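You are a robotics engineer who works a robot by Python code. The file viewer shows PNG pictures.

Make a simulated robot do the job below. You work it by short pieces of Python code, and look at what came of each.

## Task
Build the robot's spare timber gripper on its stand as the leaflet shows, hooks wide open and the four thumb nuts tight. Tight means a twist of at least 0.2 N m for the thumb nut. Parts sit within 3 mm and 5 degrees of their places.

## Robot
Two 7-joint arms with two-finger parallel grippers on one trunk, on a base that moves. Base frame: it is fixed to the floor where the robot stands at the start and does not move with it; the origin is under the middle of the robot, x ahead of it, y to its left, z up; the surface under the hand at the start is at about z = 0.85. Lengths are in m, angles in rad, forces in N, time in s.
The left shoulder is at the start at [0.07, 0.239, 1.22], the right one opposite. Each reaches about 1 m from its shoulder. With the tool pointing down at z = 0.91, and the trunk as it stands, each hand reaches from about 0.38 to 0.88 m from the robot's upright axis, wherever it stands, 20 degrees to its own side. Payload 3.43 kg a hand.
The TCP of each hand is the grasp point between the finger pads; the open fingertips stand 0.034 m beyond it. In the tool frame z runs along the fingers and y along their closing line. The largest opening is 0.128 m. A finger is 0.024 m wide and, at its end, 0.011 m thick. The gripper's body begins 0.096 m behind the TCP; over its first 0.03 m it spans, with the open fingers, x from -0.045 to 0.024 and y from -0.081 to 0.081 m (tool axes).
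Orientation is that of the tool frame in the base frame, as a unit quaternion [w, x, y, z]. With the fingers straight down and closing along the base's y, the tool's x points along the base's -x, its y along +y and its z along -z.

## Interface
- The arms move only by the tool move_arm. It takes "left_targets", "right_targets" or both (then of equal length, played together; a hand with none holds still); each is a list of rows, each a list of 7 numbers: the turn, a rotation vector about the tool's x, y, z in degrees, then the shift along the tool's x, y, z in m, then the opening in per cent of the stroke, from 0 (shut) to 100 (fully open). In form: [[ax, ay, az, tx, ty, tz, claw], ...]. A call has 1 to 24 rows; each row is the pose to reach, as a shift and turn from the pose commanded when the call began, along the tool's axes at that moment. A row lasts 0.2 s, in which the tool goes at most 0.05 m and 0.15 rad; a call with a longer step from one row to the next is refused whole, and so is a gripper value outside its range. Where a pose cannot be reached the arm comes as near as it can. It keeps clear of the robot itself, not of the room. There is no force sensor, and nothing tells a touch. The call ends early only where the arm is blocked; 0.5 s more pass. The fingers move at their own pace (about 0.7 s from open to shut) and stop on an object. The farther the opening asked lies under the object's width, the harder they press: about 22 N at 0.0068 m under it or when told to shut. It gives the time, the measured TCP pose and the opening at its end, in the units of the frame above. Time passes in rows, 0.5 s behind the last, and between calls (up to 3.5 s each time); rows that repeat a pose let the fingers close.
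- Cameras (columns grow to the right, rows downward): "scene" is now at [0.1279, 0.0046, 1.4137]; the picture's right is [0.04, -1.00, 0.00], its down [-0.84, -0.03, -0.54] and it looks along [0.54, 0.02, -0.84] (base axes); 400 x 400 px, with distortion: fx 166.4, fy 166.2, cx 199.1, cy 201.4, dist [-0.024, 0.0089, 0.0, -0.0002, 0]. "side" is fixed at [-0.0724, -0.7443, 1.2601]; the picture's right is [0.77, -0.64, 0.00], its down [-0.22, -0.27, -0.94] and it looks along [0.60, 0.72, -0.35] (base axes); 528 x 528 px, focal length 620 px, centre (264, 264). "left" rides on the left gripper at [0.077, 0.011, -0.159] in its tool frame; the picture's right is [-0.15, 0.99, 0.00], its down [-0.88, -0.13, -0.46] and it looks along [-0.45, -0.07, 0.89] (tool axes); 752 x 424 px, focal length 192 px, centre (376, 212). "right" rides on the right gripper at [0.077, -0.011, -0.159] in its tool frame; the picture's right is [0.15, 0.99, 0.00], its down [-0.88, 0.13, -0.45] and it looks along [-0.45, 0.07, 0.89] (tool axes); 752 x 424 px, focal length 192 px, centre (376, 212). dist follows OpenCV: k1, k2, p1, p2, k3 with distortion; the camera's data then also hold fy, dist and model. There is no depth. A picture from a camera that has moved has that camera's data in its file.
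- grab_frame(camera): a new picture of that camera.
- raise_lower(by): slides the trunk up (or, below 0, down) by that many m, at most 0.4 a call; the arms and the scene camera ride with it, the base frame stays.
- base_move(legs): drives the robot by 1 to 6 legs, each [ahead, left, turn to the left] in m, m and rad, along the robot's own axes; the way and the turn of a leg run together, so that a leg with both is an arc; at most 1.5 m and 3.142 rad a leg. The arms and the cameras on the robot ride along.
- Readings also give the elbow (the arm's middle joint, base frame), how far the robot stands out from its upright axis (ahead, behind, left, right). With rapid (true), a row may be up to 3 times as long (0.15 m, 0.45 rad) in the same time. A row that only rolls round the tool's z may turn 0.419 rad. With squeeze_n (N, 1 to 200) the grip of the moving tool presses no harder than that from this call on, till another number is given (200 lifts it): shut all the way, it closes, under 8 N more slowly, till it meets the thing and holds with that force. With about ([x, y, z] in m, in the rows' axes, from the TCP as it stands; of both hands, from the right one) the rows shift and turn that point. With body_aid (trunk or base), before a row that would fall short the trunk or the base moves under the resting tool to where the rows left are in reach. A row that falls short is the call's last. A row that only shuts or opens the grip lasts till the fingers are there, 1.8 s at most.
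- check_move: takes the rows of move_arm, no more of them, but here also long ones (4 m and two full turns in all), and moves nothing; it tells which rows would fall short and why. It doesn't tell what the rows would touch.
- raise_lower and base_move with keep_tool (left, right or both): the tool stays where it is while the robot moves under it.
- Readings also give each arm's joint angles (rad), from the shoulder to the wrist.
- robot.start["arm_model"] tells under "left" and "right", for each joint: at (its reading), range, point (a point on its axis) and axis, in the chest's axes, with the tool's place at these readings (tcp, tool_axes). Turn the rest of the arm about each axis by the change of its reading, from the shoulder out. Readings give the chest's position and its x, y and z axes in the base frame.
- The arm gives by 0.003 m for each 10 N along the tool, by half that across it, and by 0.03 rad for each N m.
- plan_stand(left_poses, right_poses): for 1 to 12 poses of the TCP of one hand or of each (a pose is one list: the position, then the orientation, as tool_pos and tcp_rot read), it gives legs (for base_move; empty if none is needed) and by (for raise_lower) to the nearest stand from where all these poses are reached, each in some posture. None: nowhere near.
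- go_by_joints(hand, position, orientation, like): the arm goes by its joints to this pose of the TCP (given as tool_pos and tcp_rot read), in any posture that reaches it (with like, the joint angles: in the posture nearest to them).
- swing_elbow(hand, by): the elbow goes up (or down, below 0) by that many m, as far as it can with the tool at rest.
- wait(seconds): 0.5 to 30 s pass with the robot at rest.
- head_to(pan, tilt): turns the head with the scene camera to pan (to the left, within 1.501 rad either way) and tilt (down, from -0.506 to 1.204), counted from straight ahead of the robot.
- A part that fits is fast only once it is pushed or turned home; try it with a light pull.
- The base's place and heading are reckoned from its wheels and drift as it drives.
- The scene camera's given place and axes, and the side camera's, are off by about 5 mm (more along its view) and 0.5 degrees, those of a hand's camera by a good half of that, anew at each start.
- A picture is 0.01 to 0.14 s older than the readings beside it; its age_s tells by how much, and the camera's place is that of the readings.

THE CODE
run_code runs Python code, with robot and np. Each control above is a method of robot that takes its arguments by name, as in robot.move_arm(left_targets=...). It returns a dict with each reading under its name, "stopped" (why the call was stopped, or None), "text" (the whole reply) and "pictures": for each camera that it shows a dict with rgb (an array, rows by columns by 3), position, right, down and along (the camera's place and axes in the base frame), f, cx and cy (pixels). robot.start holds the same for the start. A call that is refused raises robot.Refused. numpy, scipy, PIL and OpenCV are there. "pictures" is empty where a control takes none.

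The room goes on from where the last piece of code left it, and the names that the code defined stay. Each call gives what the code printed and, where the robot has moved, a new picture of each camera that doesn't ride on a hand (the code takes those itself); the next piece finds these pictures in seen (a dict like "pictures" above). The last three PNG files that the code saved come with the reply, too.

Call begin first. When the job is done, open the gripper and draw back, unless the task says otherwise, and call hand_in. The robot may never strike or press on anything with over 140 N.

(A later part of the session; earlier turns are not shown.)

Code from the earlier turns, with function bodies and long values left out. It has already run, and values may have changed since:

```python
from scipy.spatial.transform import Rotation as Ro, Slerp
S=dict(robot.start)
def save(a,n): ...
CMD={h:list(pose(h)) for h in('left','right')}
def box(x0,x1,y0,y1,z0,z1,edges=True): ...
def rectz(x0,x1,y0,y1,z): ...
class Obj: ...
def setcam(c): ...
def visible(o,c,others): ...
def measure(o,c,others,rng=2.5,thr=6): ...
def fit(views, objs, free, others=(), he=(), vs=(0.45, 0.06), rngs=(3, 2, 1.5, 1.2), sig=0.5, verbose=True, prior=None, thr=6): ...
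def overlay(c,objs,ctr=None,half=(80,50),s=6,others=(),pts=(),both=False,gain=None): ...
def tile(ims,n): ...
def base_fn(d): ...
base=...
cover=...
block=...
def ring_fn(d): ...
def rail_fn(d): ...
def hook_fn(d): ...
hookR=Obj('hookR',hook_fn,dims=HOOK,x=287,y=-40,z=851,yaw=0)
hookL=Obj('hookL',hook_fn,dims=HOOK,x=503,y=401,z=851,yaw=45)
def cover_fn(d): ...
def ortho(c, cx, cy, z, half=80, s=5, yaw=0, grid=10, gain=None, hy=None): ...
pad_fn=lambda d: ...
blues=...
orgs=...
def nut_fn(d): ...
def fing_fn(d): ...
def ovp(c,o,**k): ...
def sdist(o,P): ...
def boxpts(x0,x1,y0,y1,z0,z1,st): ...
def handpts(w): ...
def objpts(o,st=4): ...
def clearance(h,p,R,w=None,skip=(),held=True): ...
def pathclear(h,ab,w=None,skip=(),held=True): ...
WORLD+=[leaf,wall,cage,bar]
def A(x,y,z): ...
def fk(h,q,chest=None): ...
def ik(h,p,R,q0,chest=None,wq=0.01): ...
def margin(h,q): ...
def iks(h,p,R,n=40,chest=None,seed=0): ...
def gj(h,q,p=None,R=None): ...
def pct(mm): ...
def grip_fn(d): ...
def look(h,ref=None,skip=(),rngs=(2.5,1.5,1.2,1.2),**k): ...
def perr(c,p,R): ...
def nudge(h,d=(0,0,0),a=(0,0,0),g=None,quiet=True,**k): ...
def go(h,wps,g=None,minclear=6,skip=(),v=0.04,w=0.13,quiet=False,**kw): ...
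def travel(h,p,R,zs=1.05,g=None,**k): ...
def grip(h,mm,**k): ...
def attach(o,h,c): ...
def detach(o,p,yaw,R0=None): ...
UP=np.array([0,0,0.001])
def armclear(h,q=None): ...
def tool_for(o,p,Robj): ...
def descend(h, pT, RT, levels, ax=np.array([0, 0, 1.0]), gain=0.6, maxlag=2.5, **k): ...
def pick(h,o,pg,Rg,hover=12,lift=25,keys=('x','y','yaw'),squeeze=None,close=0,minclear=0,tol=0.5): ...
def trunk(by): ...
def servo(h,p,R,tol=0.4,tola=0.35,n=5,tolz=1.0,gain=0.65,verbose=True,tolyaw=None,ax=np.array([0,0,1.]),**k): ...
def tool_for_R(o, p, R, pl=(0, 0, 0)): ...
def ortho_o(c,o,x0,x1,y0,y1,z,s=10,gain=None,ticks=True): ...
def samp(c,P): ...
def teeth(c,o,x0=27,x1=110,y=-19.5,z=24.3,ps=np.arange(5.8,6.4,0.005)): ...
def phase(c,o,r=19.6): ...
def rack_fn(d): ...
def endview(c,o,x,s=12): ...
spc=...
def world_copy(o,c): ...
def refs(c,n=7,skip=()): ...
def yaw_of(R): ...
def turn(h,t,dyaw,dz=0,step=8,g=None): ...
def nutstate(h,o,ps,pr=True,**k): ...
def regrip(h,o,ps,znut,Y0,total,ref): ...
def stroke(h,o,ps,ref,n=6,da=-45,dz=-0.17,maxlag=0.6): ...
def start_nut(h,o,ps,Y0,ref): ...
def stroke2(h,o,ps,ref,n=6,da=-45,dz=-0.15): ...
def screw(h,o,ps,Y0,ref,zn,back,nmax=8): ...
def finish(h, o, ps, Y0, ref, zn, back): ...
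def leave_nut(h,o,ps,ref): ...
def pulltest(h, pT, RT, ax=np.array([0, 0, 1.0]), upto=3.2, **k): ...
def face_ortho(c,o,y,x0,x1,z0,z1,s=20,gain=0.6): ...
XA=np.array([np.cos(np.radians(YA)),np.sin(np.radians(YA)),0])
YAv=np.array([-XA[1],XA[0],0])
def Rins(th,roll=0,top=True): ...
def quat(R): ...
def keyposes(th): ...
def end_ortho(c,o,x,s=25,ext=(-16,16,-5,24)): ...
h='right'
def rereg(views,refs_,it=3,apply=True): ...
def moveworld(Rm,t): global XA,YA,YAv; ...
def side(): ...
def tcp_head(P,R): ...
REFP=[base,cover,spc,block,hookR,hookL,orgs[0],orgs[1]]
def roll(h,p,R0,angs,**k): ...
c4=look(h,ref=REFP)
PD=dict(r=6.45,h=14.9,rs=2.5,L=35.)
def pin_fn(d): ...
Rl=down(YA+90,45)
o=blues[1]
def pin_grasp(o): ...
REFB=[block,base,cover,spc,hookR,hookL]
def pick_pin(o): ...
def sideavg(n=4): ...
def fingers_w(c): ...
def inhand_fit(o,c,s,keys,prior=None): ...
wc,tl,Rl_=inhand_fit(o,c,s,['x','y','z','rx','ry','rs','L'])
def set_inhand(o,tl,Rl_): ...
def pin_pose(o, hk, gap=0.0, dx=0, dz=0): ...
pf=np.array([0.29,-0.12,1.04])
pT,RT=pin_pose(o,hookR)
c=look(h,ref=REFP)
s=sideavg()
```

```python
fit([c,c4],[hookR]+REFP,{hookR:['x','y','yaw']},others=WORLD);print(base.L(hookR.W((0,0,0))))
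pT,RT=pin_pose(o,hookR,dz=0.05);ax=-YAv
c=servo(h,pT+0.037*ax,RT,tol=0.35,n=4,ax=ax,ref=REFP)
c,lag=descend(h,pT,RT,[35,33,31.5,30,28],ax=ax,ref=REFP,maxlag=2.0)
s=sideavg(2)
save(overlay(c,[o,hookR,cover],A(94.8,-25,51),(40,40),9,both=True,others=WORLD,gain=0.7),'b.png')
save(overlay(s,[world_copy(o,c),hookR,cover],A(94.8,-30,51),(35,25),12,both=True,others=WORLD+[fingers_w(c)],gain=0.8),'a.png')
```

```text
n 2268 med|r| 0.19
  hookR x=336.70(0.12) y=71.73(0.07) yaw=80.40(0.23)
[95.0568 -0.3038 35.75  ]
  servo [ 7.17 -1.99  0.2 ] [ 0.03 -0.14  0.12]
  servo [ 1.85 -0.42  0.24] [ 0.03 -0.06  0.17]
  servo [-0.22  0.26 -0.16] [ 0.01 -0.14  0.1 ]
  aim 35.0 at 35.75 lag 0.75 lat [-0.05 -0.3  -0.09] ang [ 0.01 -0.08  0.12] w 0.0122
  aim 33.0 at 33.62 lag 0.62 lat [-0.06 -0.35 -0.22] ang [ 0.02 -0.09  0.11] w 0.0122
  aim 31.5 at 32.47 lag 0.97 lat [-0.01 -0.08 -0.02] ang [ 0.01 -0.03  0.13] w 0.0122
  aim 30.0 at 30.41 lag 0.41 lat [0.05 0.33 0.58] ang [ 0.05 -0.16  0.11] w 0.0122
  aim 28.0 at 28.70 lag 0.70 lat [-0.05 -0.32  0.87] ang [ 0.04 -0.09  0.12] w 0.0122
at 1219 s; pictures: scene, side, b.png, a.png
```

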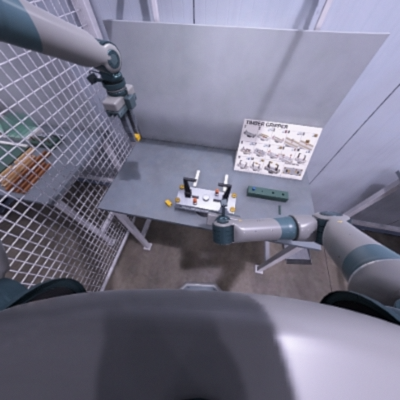

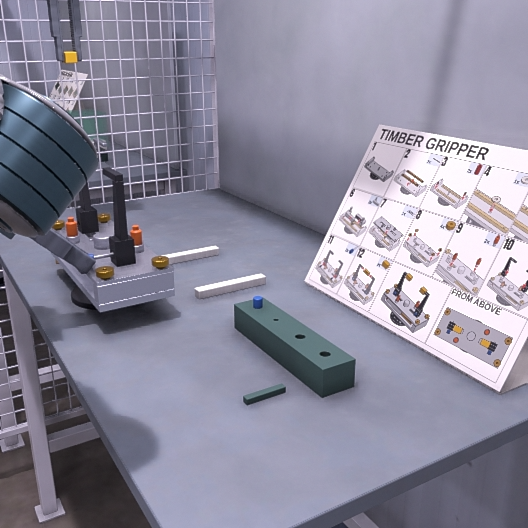

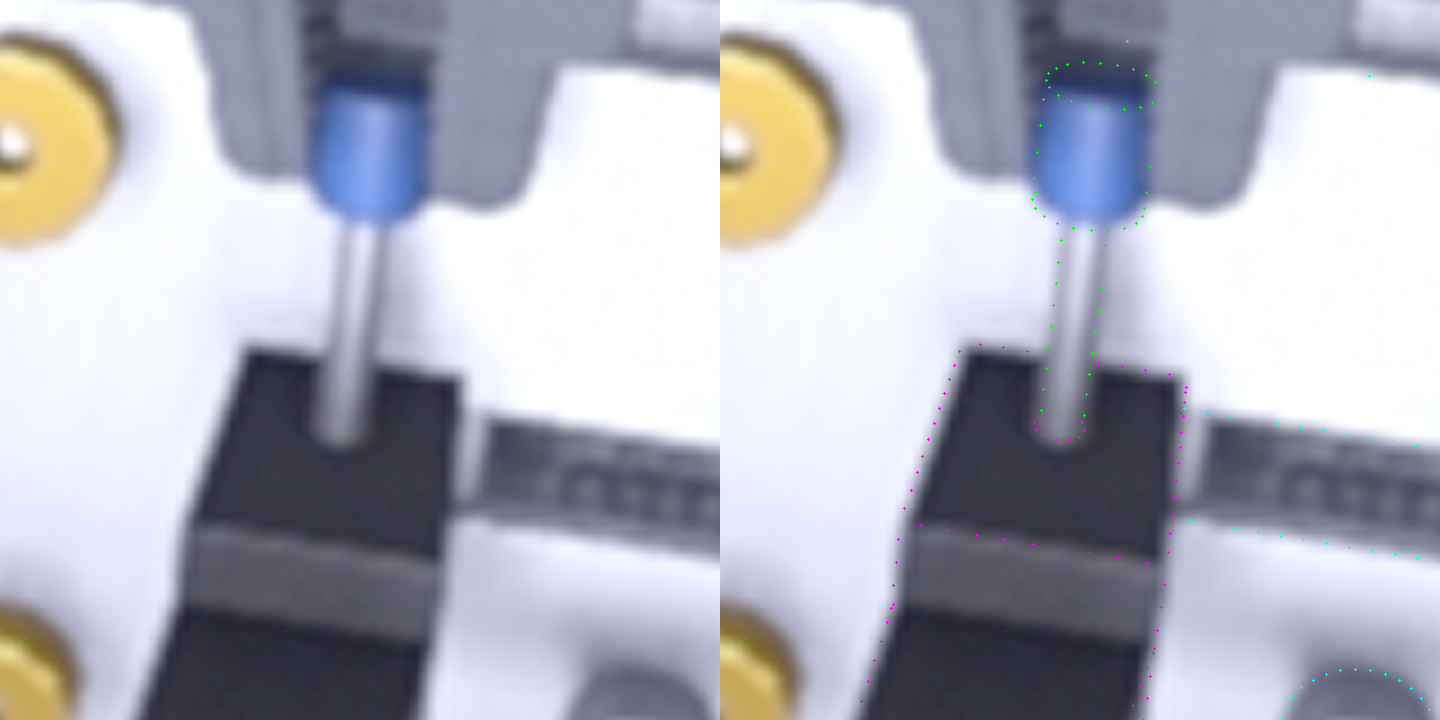

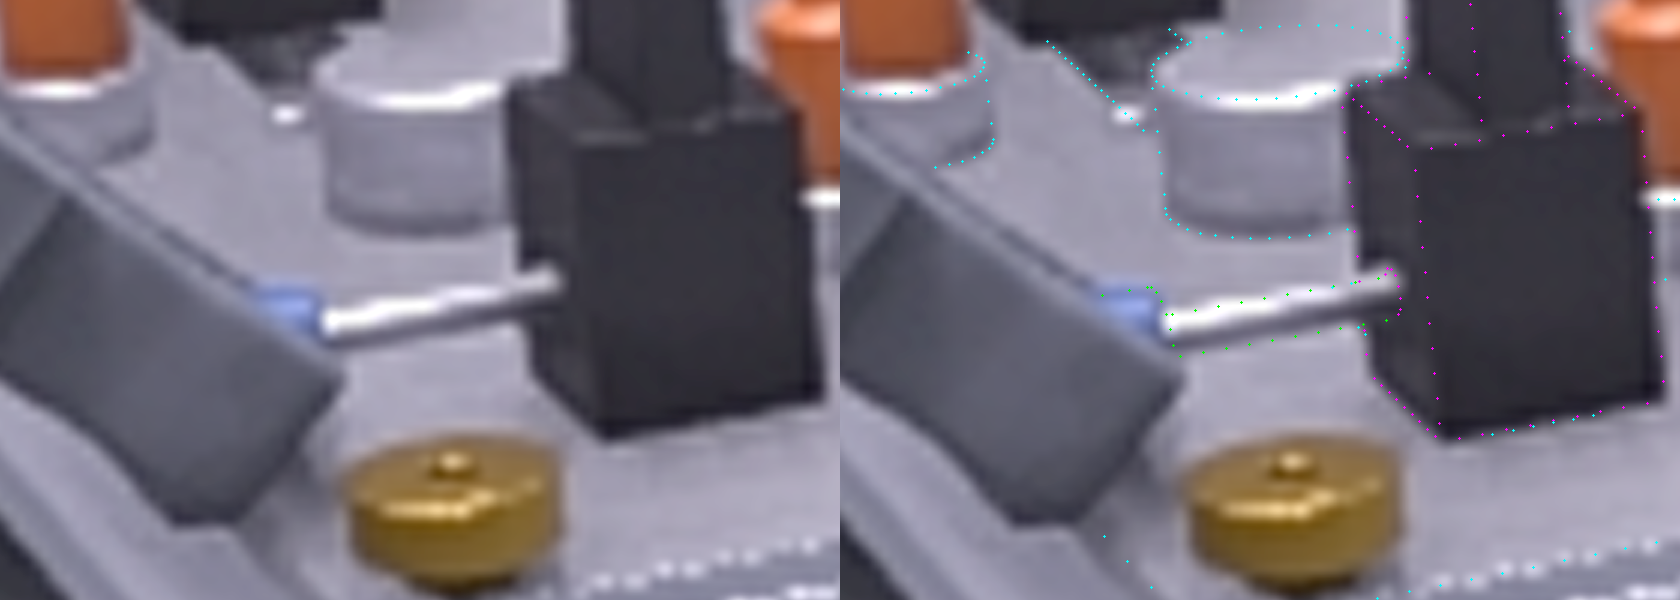

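```python
pT,RT=pin_pose(o,hookR,dz=0.45)
c,lag=descend(h,pT,RT,[27,25,23,21,18,15,12,9,6,3,1],ax=ax,ref=REFP,maxlag=2.6)
s=sideavg(2)
save(overlay(c,[o,hookR,cover],A(94.8,-25,51),(40,40),9,both=True,others=WORLD,gain=0.7),'b.png')
save(overlay(s,[world_copy(o,c),hookR,cover],A(94.8,-10,51),(35,25),12,both=True,others=WORLD+[fingers_w(c)],gain=0.8),'a.png')
```

```text
aim 27.0 at 27.74 lag 0.74 lat [-0.01 -0.08  0.2 ] ang [ 0.03 -0.28  0.07] w 0.0122
  aim 25.0 at 24.62 lag -0.38 lat [0.01 0.09 0.11] ang [ 0.01 -0.28  0.09] w 0.0122
  aim 23.0 at 22.21 lag -0.79 lat [0.01 0.04 0.83] ang [ 0.   -0.11  0.06] w 0.0122
  aim 21.0 at 21.46 lag 0.46 lat [0.03 0.2  0.34] ang [-0.02 -0.27 -0.02] w 0.0122
  aim 18.0 at 18.07 lag 0.07 lat [ 0.02  0.1  -0.  ] ang [-0.05 -0.48  0.07] w 0.0122
  aim 15.0 at 14.68 lag -0.32 lat [0.06 0.36 0.05] ang [-0.04 -0.34  0.1 ] w 0.0122
  aim 12.0 at 12.52 lag 0.52 lat [0.1  0.58 0.46] ang [-0.07 -0.17 -0.08] w 0.0122
  aim 9.0 at 9.72 lag 0.72 lat [ 0.08  0.47 -0.01] ang [-0.05 -0.37  0.04] w 0.0122
  aim 6.0 at 6.59 lag 0.59 lat [-0.02 -0.13  0.13] ang [-0.   -0.42  0.19] w 0.0122
  aim 3.0 at 3.44 lag 0.44 lat [-0.05 -0.31 -0.67] ang [-0.05 -0.55  0.09] w 0.0122
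  aim 1.0 at 0.79 lag -0.21 lat [0.05 0.28 0.39] ang [ 0.01 -0.25  0.12] w 0.0122
at 1226 s; pictures: scene, side, b.png, a.png
```

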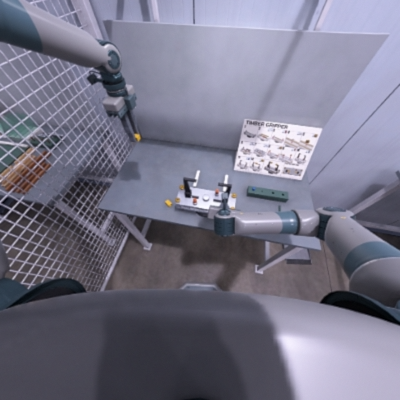

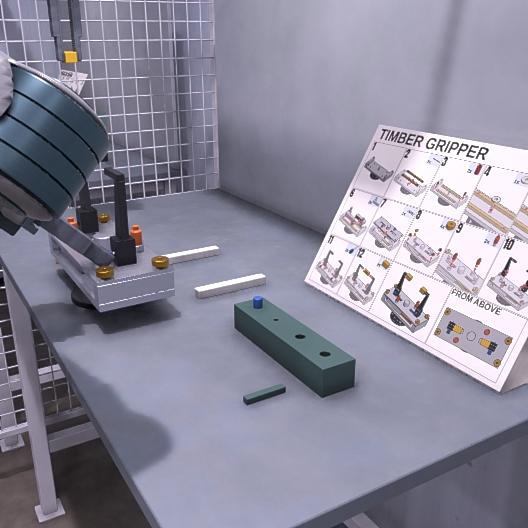

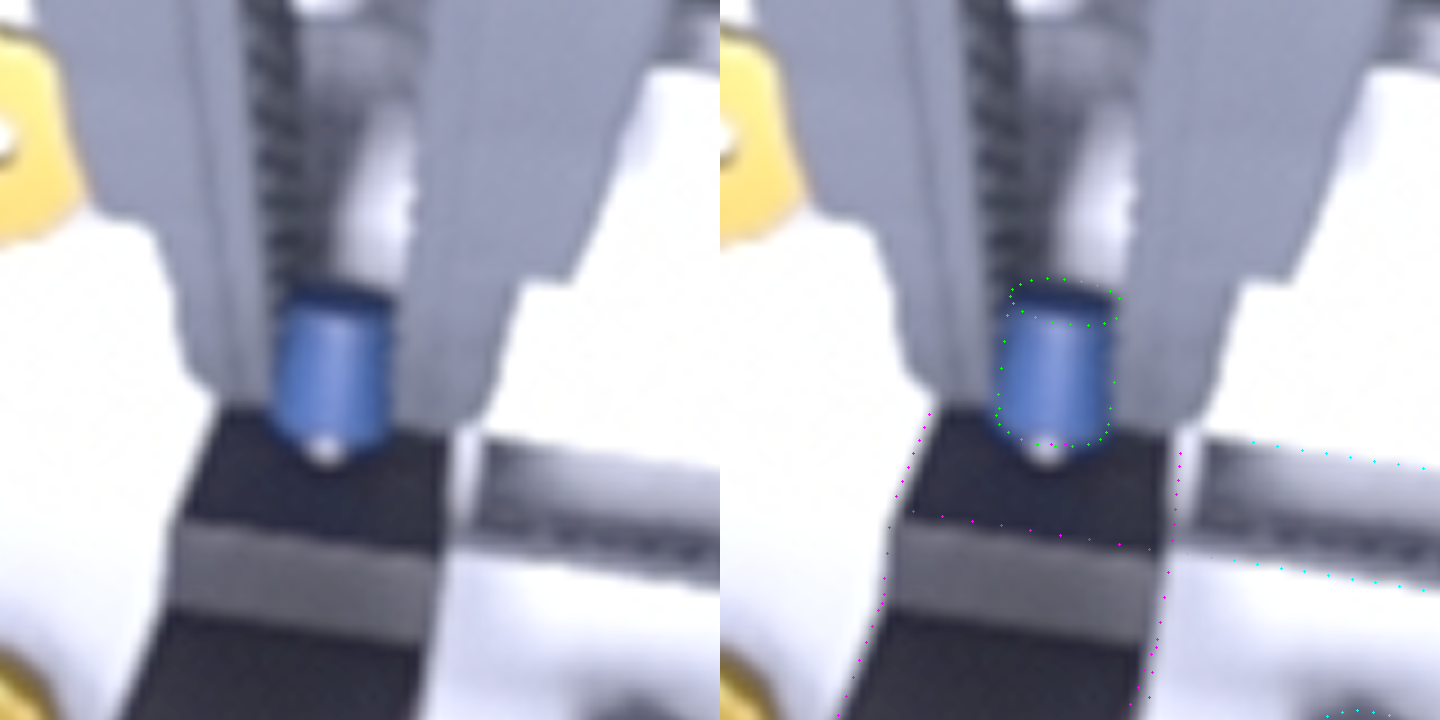

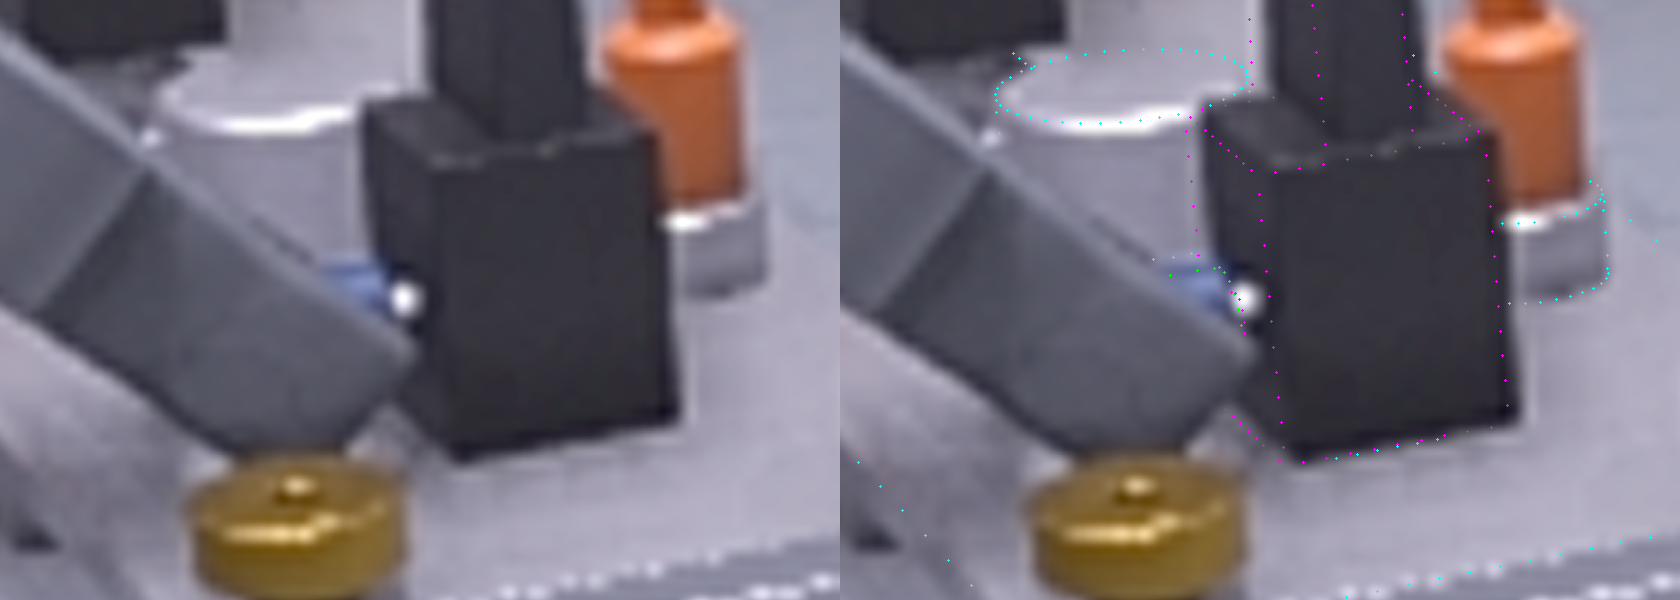

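```python
REFQ=[base,cover,spc,block,orgs[0],orgs[1],hookL]
c,lag=descend(h,pT,RT,[-0.5,-2,-3.2,-4.4],ax=ax,ref=REFQ,maxlag=3.0,gain=0.4)
s=sideavg(2)
save(overlay(c,[o,hookR,cover],A(94.8,-25,51),(40,40),9,both=True,others=WORLD,gain=0.7),'b.png')
save(overlay(s,[world_copy(o,c),hookR,cover],A(94.8,-10,90),(45,65),8,both=True,others=WORLD+[fingers_w(c)],gain=0.8),'a.png')
```

```text
aim -0.5 at 0.74 lag 1.24 lat [0.06 0.37 0.08] ang [-0.01 -0.27  0.1 ] w 0.0122
  aim -2.0 at -0.67 lag 1.33 lat [ 0.05  0.27 -0.13] ang [-0.04 -0.36  0.08] w 0.0122
  aim -3.2 at -2.43 lag 0.77 lat [ 0.06  0.36 -0.48] ang [ 0.01 -0.39  0.14] w 0.0122
  aim -4.4 at -2.44 lag 1.96 lat [ 0.04  0.27 -0.41] ang [ 0.   -0.34  0.16] w 0.0122
at 1228 s; pictures: scene, side, b.png, a.png
```

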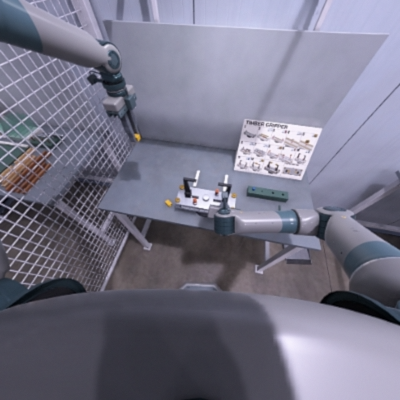

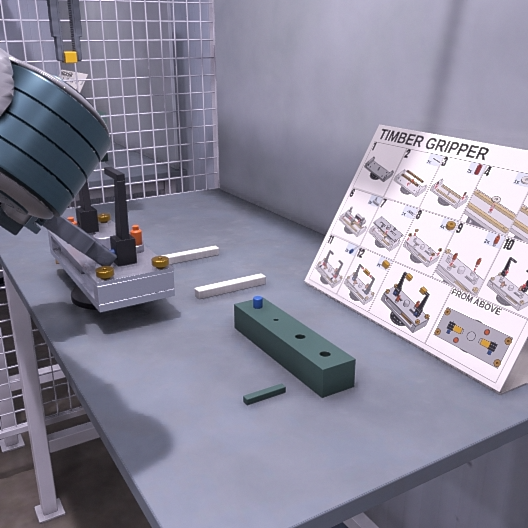

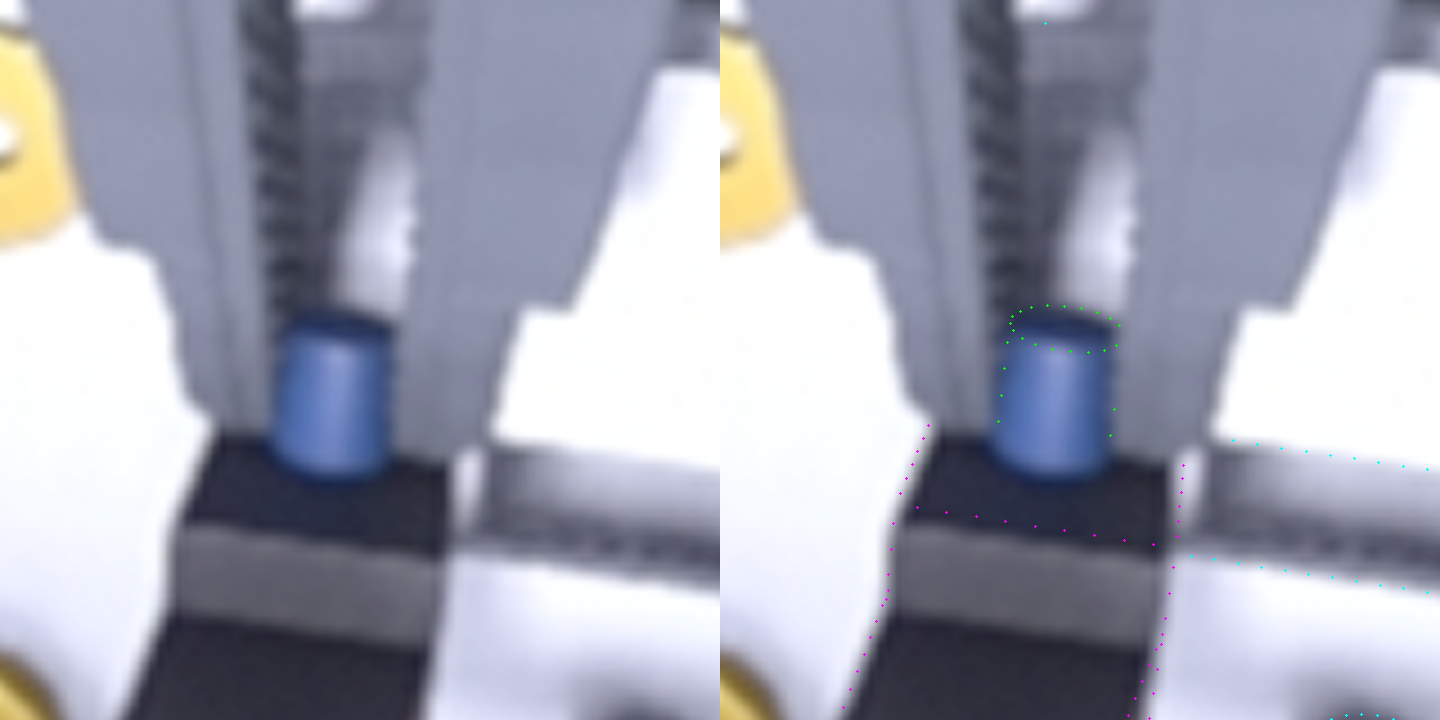

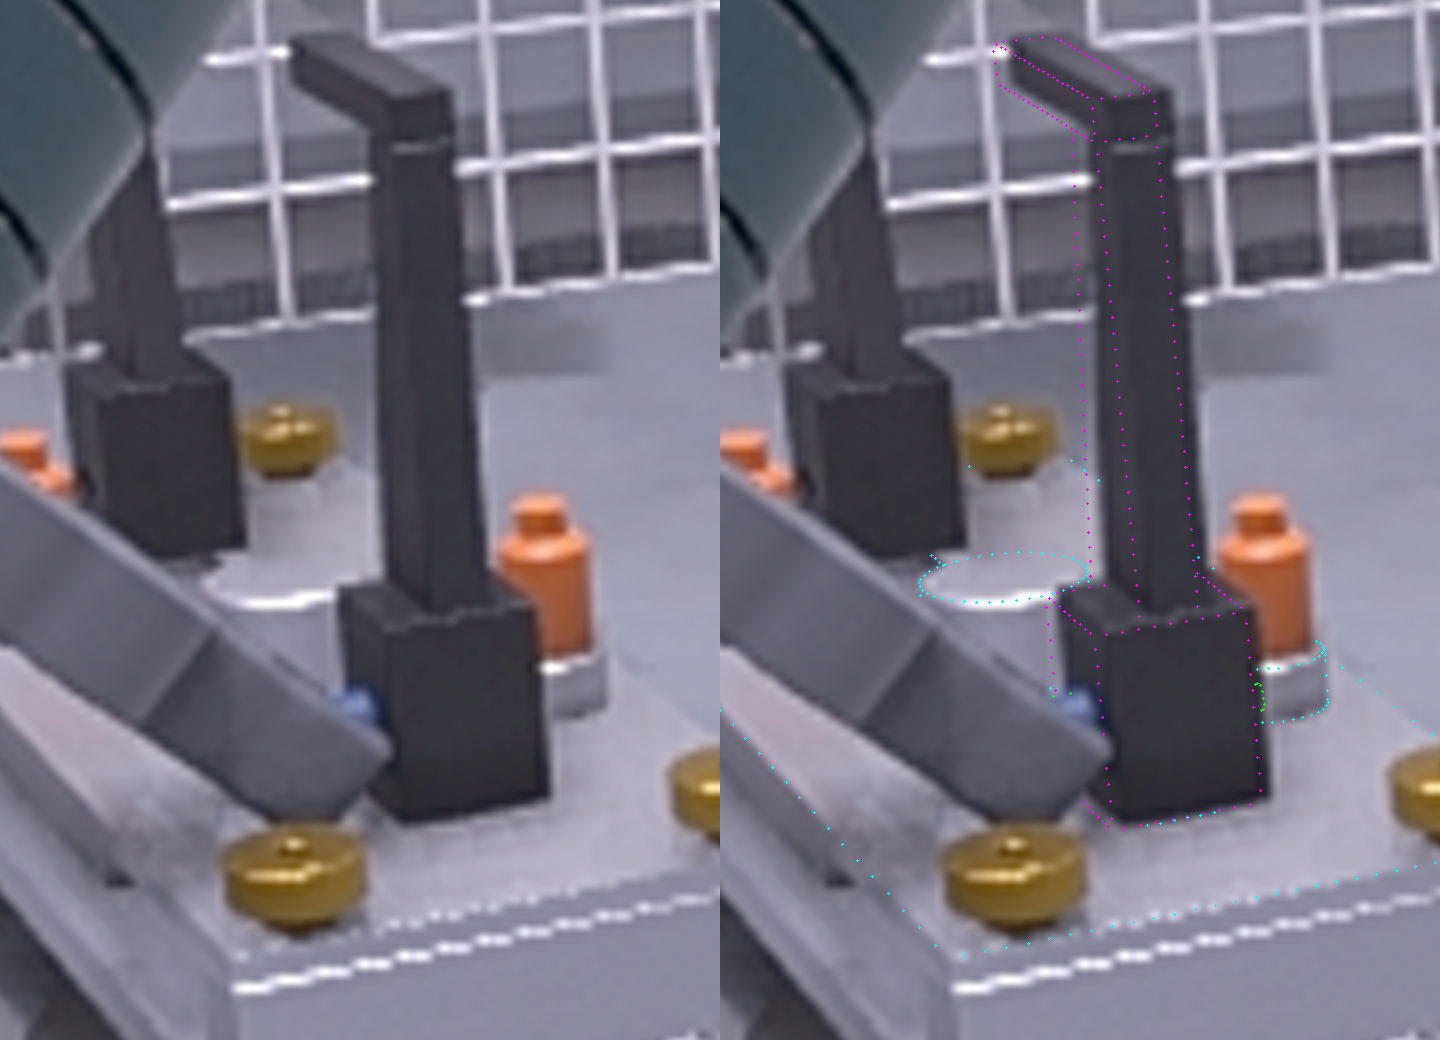

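```python
def hook_state(hk,views,keys=('x','y','rx')):
    fit(views,[hk],{hk:list(keys)},others=WORLD+[fingers_w(v) for v in views if v.get('h')] if False else WORLD,vs=None,rngs=(3,2,1.5,1.2),verbose=False)
    return np.round(base.L(hk.W((0,0,15))),2),np.round(base.L(hk.W((0,0,132))),2)
c,lag=descend(h,pT,RT,[-5.4],ax=ax,ref=REFQ,maxlag=5,gain=0.3)
print('pushed',hook_state(hookR,[c]))
for lv in (-2.4,-1.2,0,0.8):
    c,lag=descend(h,pT,RT,[lv],ax=ax,ref=REFQ,maxlag=5,gain=0.3)
    print('   hook',hook_state(hookR,[c]))
s=sideavg(2)
save(overlay(c,[o,hookR,cover],A(94.8,-25,51),(40,40),9,both=True,others=WORLD,gain=0.7),'b.png')
save(overlay(s,[world_copy(o,c),hookR,cover],A(94.8,-10,90),(45,65),8,both=True,others=WORLD+[fingers_w(c)],gain=0.8),'a.png')
```

```text
aim -5.4 at -2.71 lag 2.69 lat [-0.02 -0.1  -0.76] ang [-0.01 -0.54  0.17] w 0.0122
pushed (array([94.91,  1.96, 50.75]), array([ 94.97,   2.14, 167.75]))
  aim -2.4 at -2.75 lag -0.35 lat [-0.01 -0.07 -0.8 ] ang [-0.04 -0.57  0.13] w 0.0122
   hook (array([94.94,  1.96, 50.75]), array([ 95.  ,   2.27, 167.75]))
  aim -1.2 at -2.74 lag -1.54 lat [-0.02 -0.11 -0.78] ang [-0.03 -0.56  0.14] w 0.0122
   hook (array([94.91,  1.96, 50.75]), array([ 94.97,   2.23, 167.75]))
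  aim 0.0 at -2.14 lag -2.14 lat [-0.08 -0.49  0.09] ang [ 0.01 -0.29  0.19] w 0.0122
   hook (array([94.9 ,  1.58, 50.75]), array([ 94.96,   1.82, 167.75]))
  aim 0.8 at 0.90 lag 0.10 lat [-0.11 -0.69  0.94] ang [ 0.04 -0.01  0.23] w 0.0122
   hook (array([94.86,  1.18, 50.75]), array([ 94.92,   1.36, 167.75]))
at 1230 s; pictures: scene, side, b.png, a.png
```

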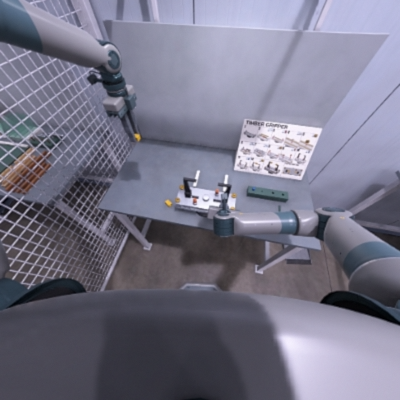

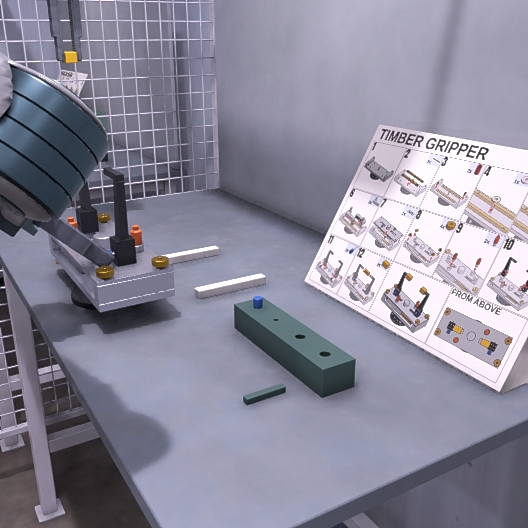

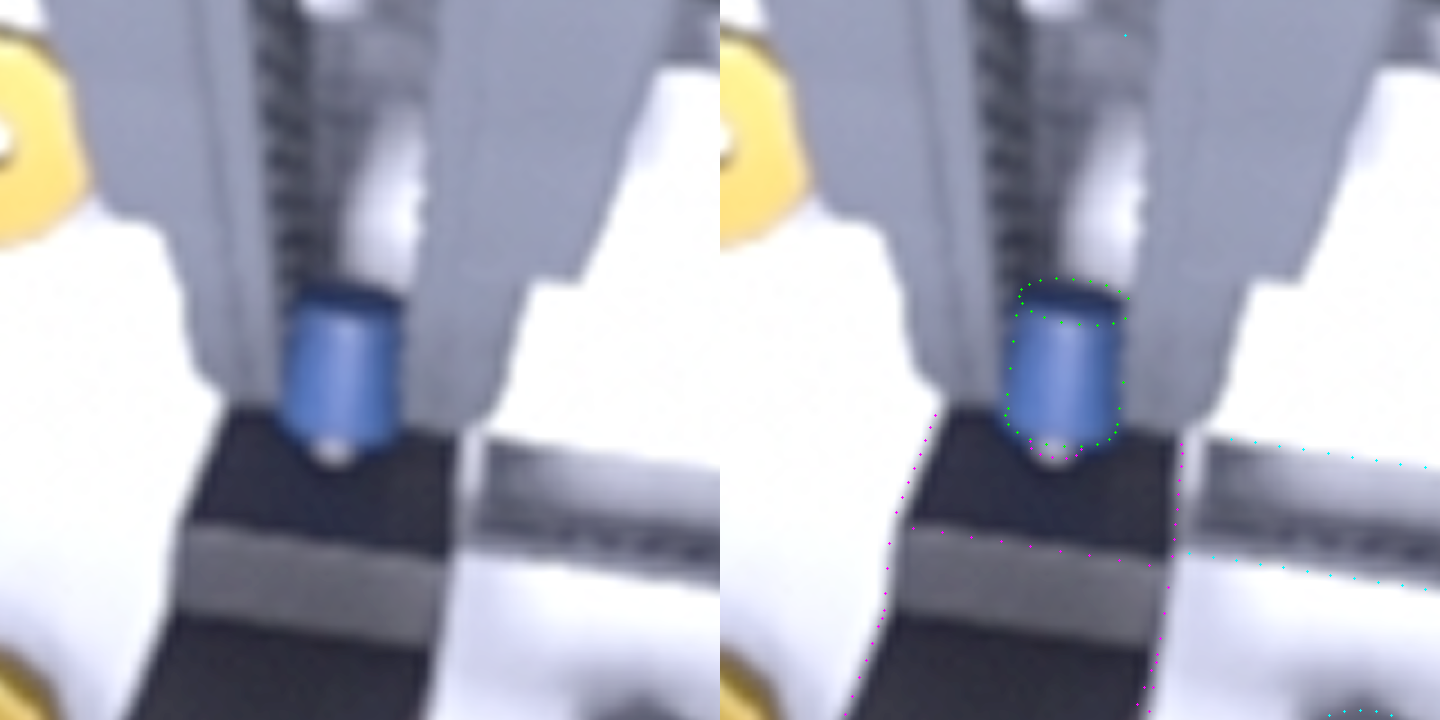

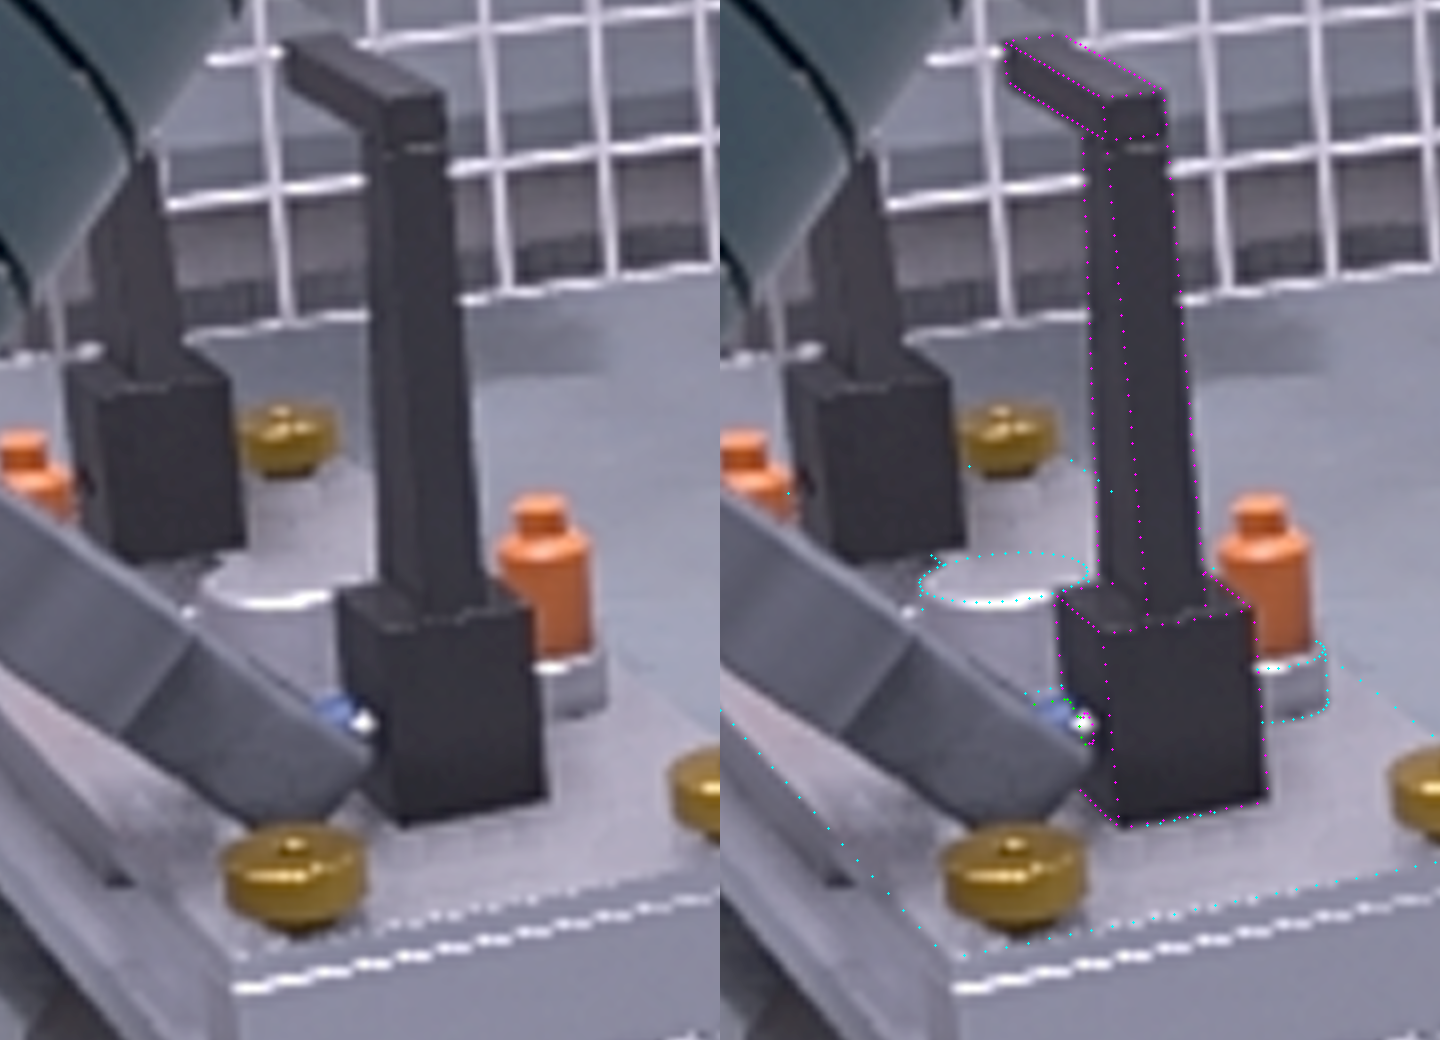

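```python
c,lag=descend(h,pT,RT,[-1,-3,-4.5,-6],ax=ax,ref=REFQ,maxlag=5,gain=0.3)
print('pushed',hook_state(hookR,[c]))
cur=(CMD[h][0]-np.array(S[h+'_tool_pos']))*1000;print(cur)
nudge(h,-cur*0.85,v=0.006)
c=look(h,ref=REFQ);print(perr(c,pT,RT),hook_state(hookR,[c]))
t,R=o.T(c)
grip(h,26)
detach(o,t,0,R0=R)
nudge(h,-25*YAv+np.array([0,0,8]),v=0.01)
c=look(h,ref=REFQ);s=sideavg(2)
print(hook_state(hookR,[c,s]))
fit([c,s],[o],{o:['x','y','z']},others=WORLD,vs=None);print(base.L(o.W((0,0,0))),hookR.L(o.W((0,0,0))))
save(overlay(c,[o,hookR,cover],A(94.8,-25,51),(40,30),9,both=True,others=WORLD,gain=0.7),'b.png')
save(overlay(s,[o,hookR,cover],A(94.8,-10,55),(40,25),10,both=True,others=WORLD+[fingers_w(c)],gain=0.8),'a.png')
```

```text
aim -1.0 at -0.97 lag 0.03 lat [-0.09 -0.53  1.18] ang [-0.01 -0.01  0.12] w 0.0122
  aim -3.0 at -2.11 lag 0.89 lat [-0.07 -0.43  0.26] ang [-0.01 -0.16  0.08] w 0.0122
  aim -4.5 at -2.19 lag 2.31 lat [-0.07 -0.42  0.26] ang [-0.05 -0.27  0.1 ] w 0.0122
  aim -6.0 at -2.67 lag 3.33 lat [-0.06 -0.36 -0.56] ang [-0.08 -0.47  0.03] w 0.0122
pushed (array([94.72,  1.96, 50.75]), array([ 94.78,   1.87, 167.75]))
[ 4.2355 -1.1178  0.2003]
(array([-2.6233,  0.095 , -0.4394]), array([-0.0817, -0.4016,  0.0529])) (array([94.78,  1.88, 50.75]), array([ 94.84,   1.63, 167.75]))
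(array([95.08,  1.31, 50.75]), array([ 95.14,   1.53, 167.75]))
n 75 med|r| 0.26
  blue1 x=323.54(0.17) y=73.94(0.16) z=952.50(0.25)
[ 95.0092 -13.6465  50.4138] [-0.0046 14.9581 14.6357]
at 1235 s; pictures: scene, side, b.png, a.png
```

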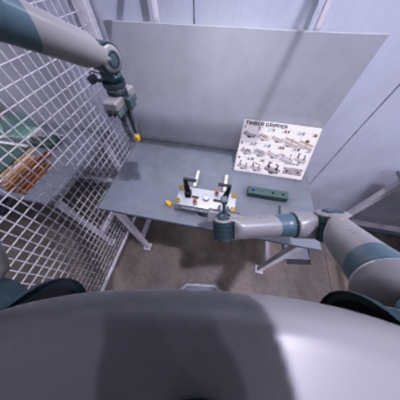

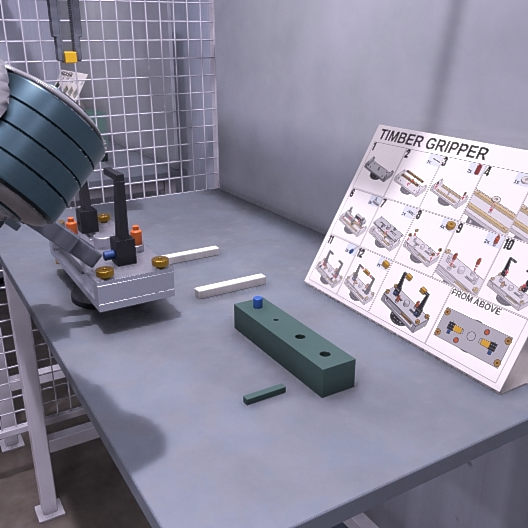

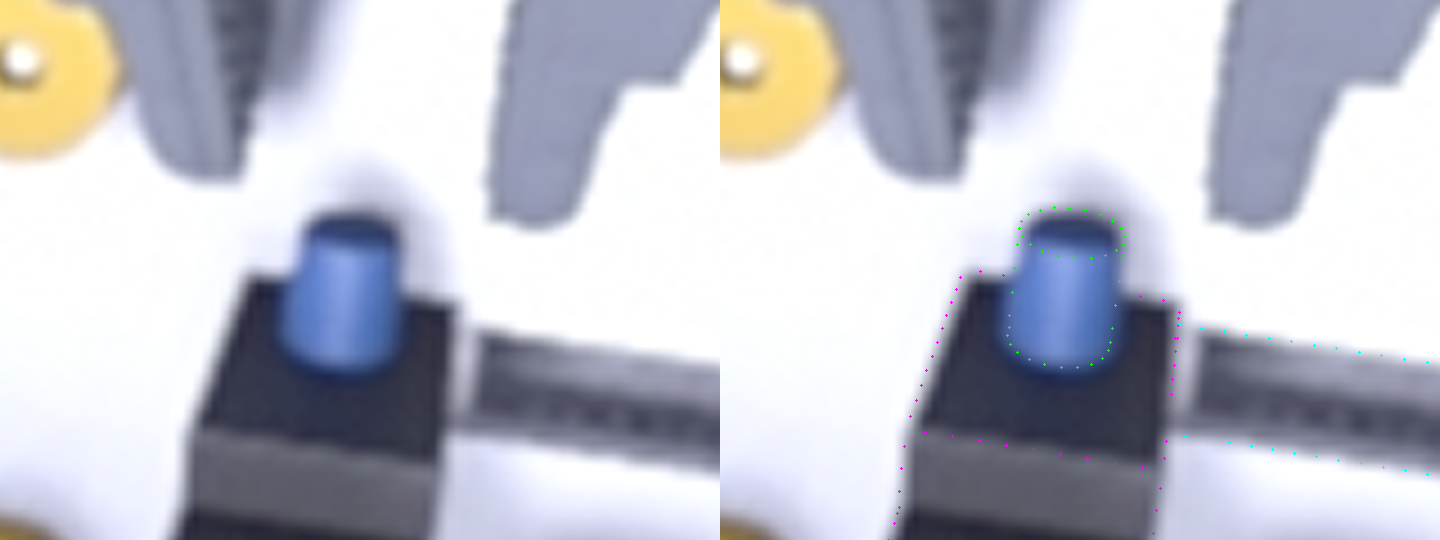

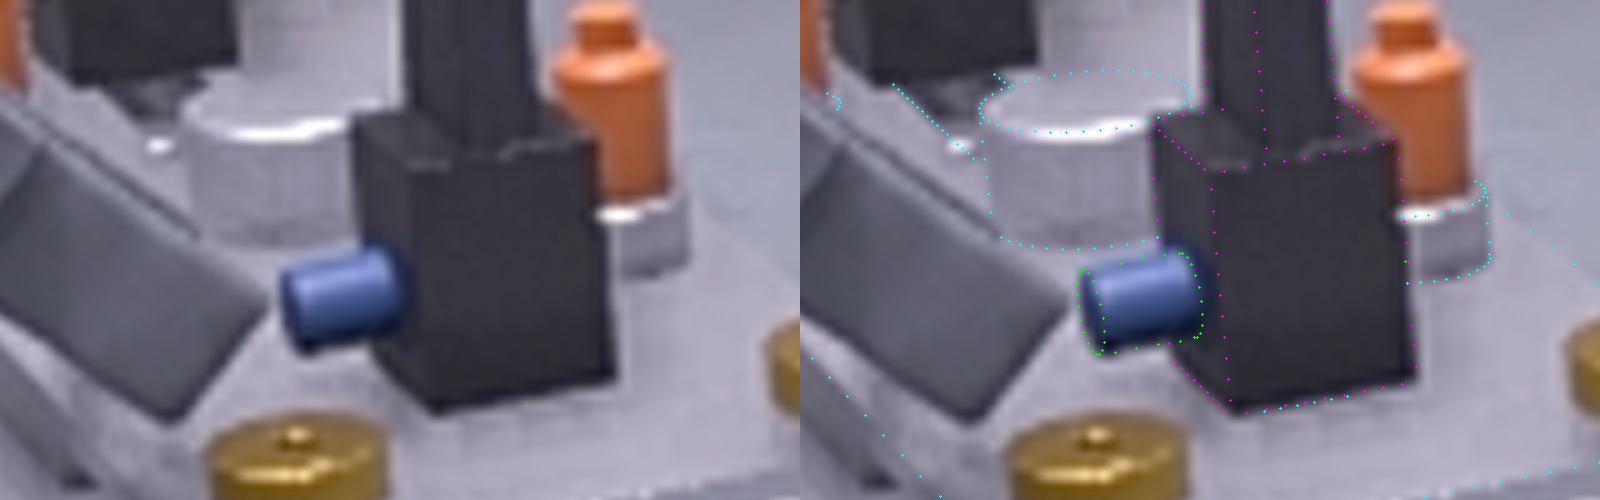

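```python
Rt=Rins(45,0,True)
go(h,[(tcp_head(A(94.8,-105,80),Rt),Rt),(pf,Rt)],g=pct(28))
roll(h,pf,Rt,(90,180),minclear=15)
o=blues[0];pg=pin_grasp(o)
go(h,[(pg+45*UP,Rl),(pg+18*UP,Rl)],minclear=5)
print(S['right_joint angles'],S['right_elbow'],armclear(h))
c1=look(h,ref=REFB);print(c1['dv'])
fit([c1],[o],{o:['x','y']},others=WORLD,vs=None)
c=pick_pin(o)
nudge(h,(0,0,25),v=0.02)
c=look(h,ref=REFB);s=sideavg()
fit([s],[block,spc,base],{},others=WORLD+[fingers_w(c)],rngs=(1.5,1.2),verbose=False);print(s['dv'])
wc,tl,Rl_=inhand_fit(o,c,s,['x','y','z','rx','ry'])
print(tl,'axis in tool',-Rl_[:,2],'angle',np.degrees(np.arctan2(-Rl_[0,2],-Rl_[2,2])),np.degrees(Rl_[1,2]))
save(overlay(c,[wc,block],wc.W((0,0,-10)),(35,40),9,both=True,others=WORLD,gain=0.7),'b.png')
save(overlay(s,[wc,block],wc.W((0,0,-15)),(30,30),12,both=True,others=WORLD+[fingers_w(c)],gain=0.8),'a.png')
```

```text
clear [(14.5, 'nut3'), (15.6, 'cover'), (23.1, 'blue1')]
right at [ 0.2904 -0.1174  1.0398] err mm [ 0.4  2.6 -0.2] deg [ 0.22  0.29 -0.15] w 0.0283
[0.185, 0.787, -0.651, 2.285, 0.066, -1.435, 1.065] [-0.092, -0.3495, 1.1508]
clear [(8.7, 'blue0'), (18.9, 'block'), (43.9, 'nut0')]
right at [ 0.4397 -0.1025  0.9406] err mm [-0.2 -0.7  0.5] deg [0.09 0.2  0.17] w 0.0283
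[0.396, 0.553, -0.723, 1.679, 0.054, -1.112, 0.953] [-0.0064, -0.2669, 1.1196] [(87, 'hookR'), (115, 'cover'), (117, 'base')]
[-0.083   0.1078  0.1607  0.0307  0.0181 -0.0181]
n 40 med|r| 0.27
  blue0 x=454.73(0.32) y=-104.64(0.17)
  servo [-0.63  0.18 -3.15] [-0.1  -0.22 -0.06]
  servo [-0.16  0.45 -0.22] [-0.14 -0.28 -0.06]
  aim 8.0 at 7.96 lag -0.04 lat [-0.66  0.27  0.  ] ang [-0.15 -0.12 -0.07] w 0.0283
  aim 3.0 at 3.28 lag 0.28 lat [-0.73 -0.35  0.  ] ang [-0.1  -0.19 -0.09] w 0.0283
  aim 0.5 at 0.10 lag -0.40 lat [ 0.13 -0.27  0.  ] ang [-0.11 -0.15 -0.03] w 0.0283
gripped 12.8 [ 0.1711 -0.3125 -0.0962] [-0.0834 -0.2109 -0.0114]
{'x': 12.48, 'y': -0.31, 'z': 34.98, 'yaw': 0.0, 'rx': 0.0, 'ry': 0.0}
  aim 3.0 at 3.10 lag 0.10 lat [-0.37 -0.29  0.  ] ang [-0.13 -0.3  -0.08] w 0.0128
  aim 7.0 at 7.32 lag 0.32 lat [ 0.1  -0.09  0.  ] ang [-0.1  -0.27 -0.08] w 0.0128
  aim 12.0 at 12.03 lag 0.03 lat [0.25 0.98 0.  ] ang [-0.13 -0.34 -0.13] w 0.0128
  aim 18.0 at 18.01 lag 0.01 lat [-0.07 -0.13  0.  ] ang [-0.13 -0.23 -0.17] w 0.0128
  aim 24.0 at 24.45 lag 0.45 lat [-0.17  0.07  0.  ] ang [-0.08 -0.25 -0.06] w 0.0128
  aim 30.0 at 30.59 lag 0.59 lat [ 0.21 -0.02  0.  ] ang [-0.15 -0.24 -0.1 ] w 0.0128
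  aim 36.0 at 36.16 lag 0.16 lat [-0.1 -0.1  0. ] ang [-0.14 -0.2  -0.09] w 0.0128
  aim 42.0 at 42.65 lag 0.65 lat [0.14 0.29 0.  ] ang [-0.19 -0.21 -0.13] w 0.0128
  aim 50.0 at 50.17 lag 0.17 lat [0.4  0.04 0.  ] ang [-0.1  -0.19 -0.06] w 0.0128
[ 1.575  -0.4363 -0.646   0.0654  0.0487  0.0726]
n 85 med|r| 0.16
  blue0_w x=454.63(0.27) y=-104.92(0.20) z=964.14(0.19) rx=0.11(0.54) ry=-1.08(0.62)
[12.2591  0.0743 34.7227] axis in tool [0.6912 0.0041 0.7226] angle 43.726793159875065 -0.2372330214354726
at 1257 s; pictures: scene, side, b.png, a.png
```

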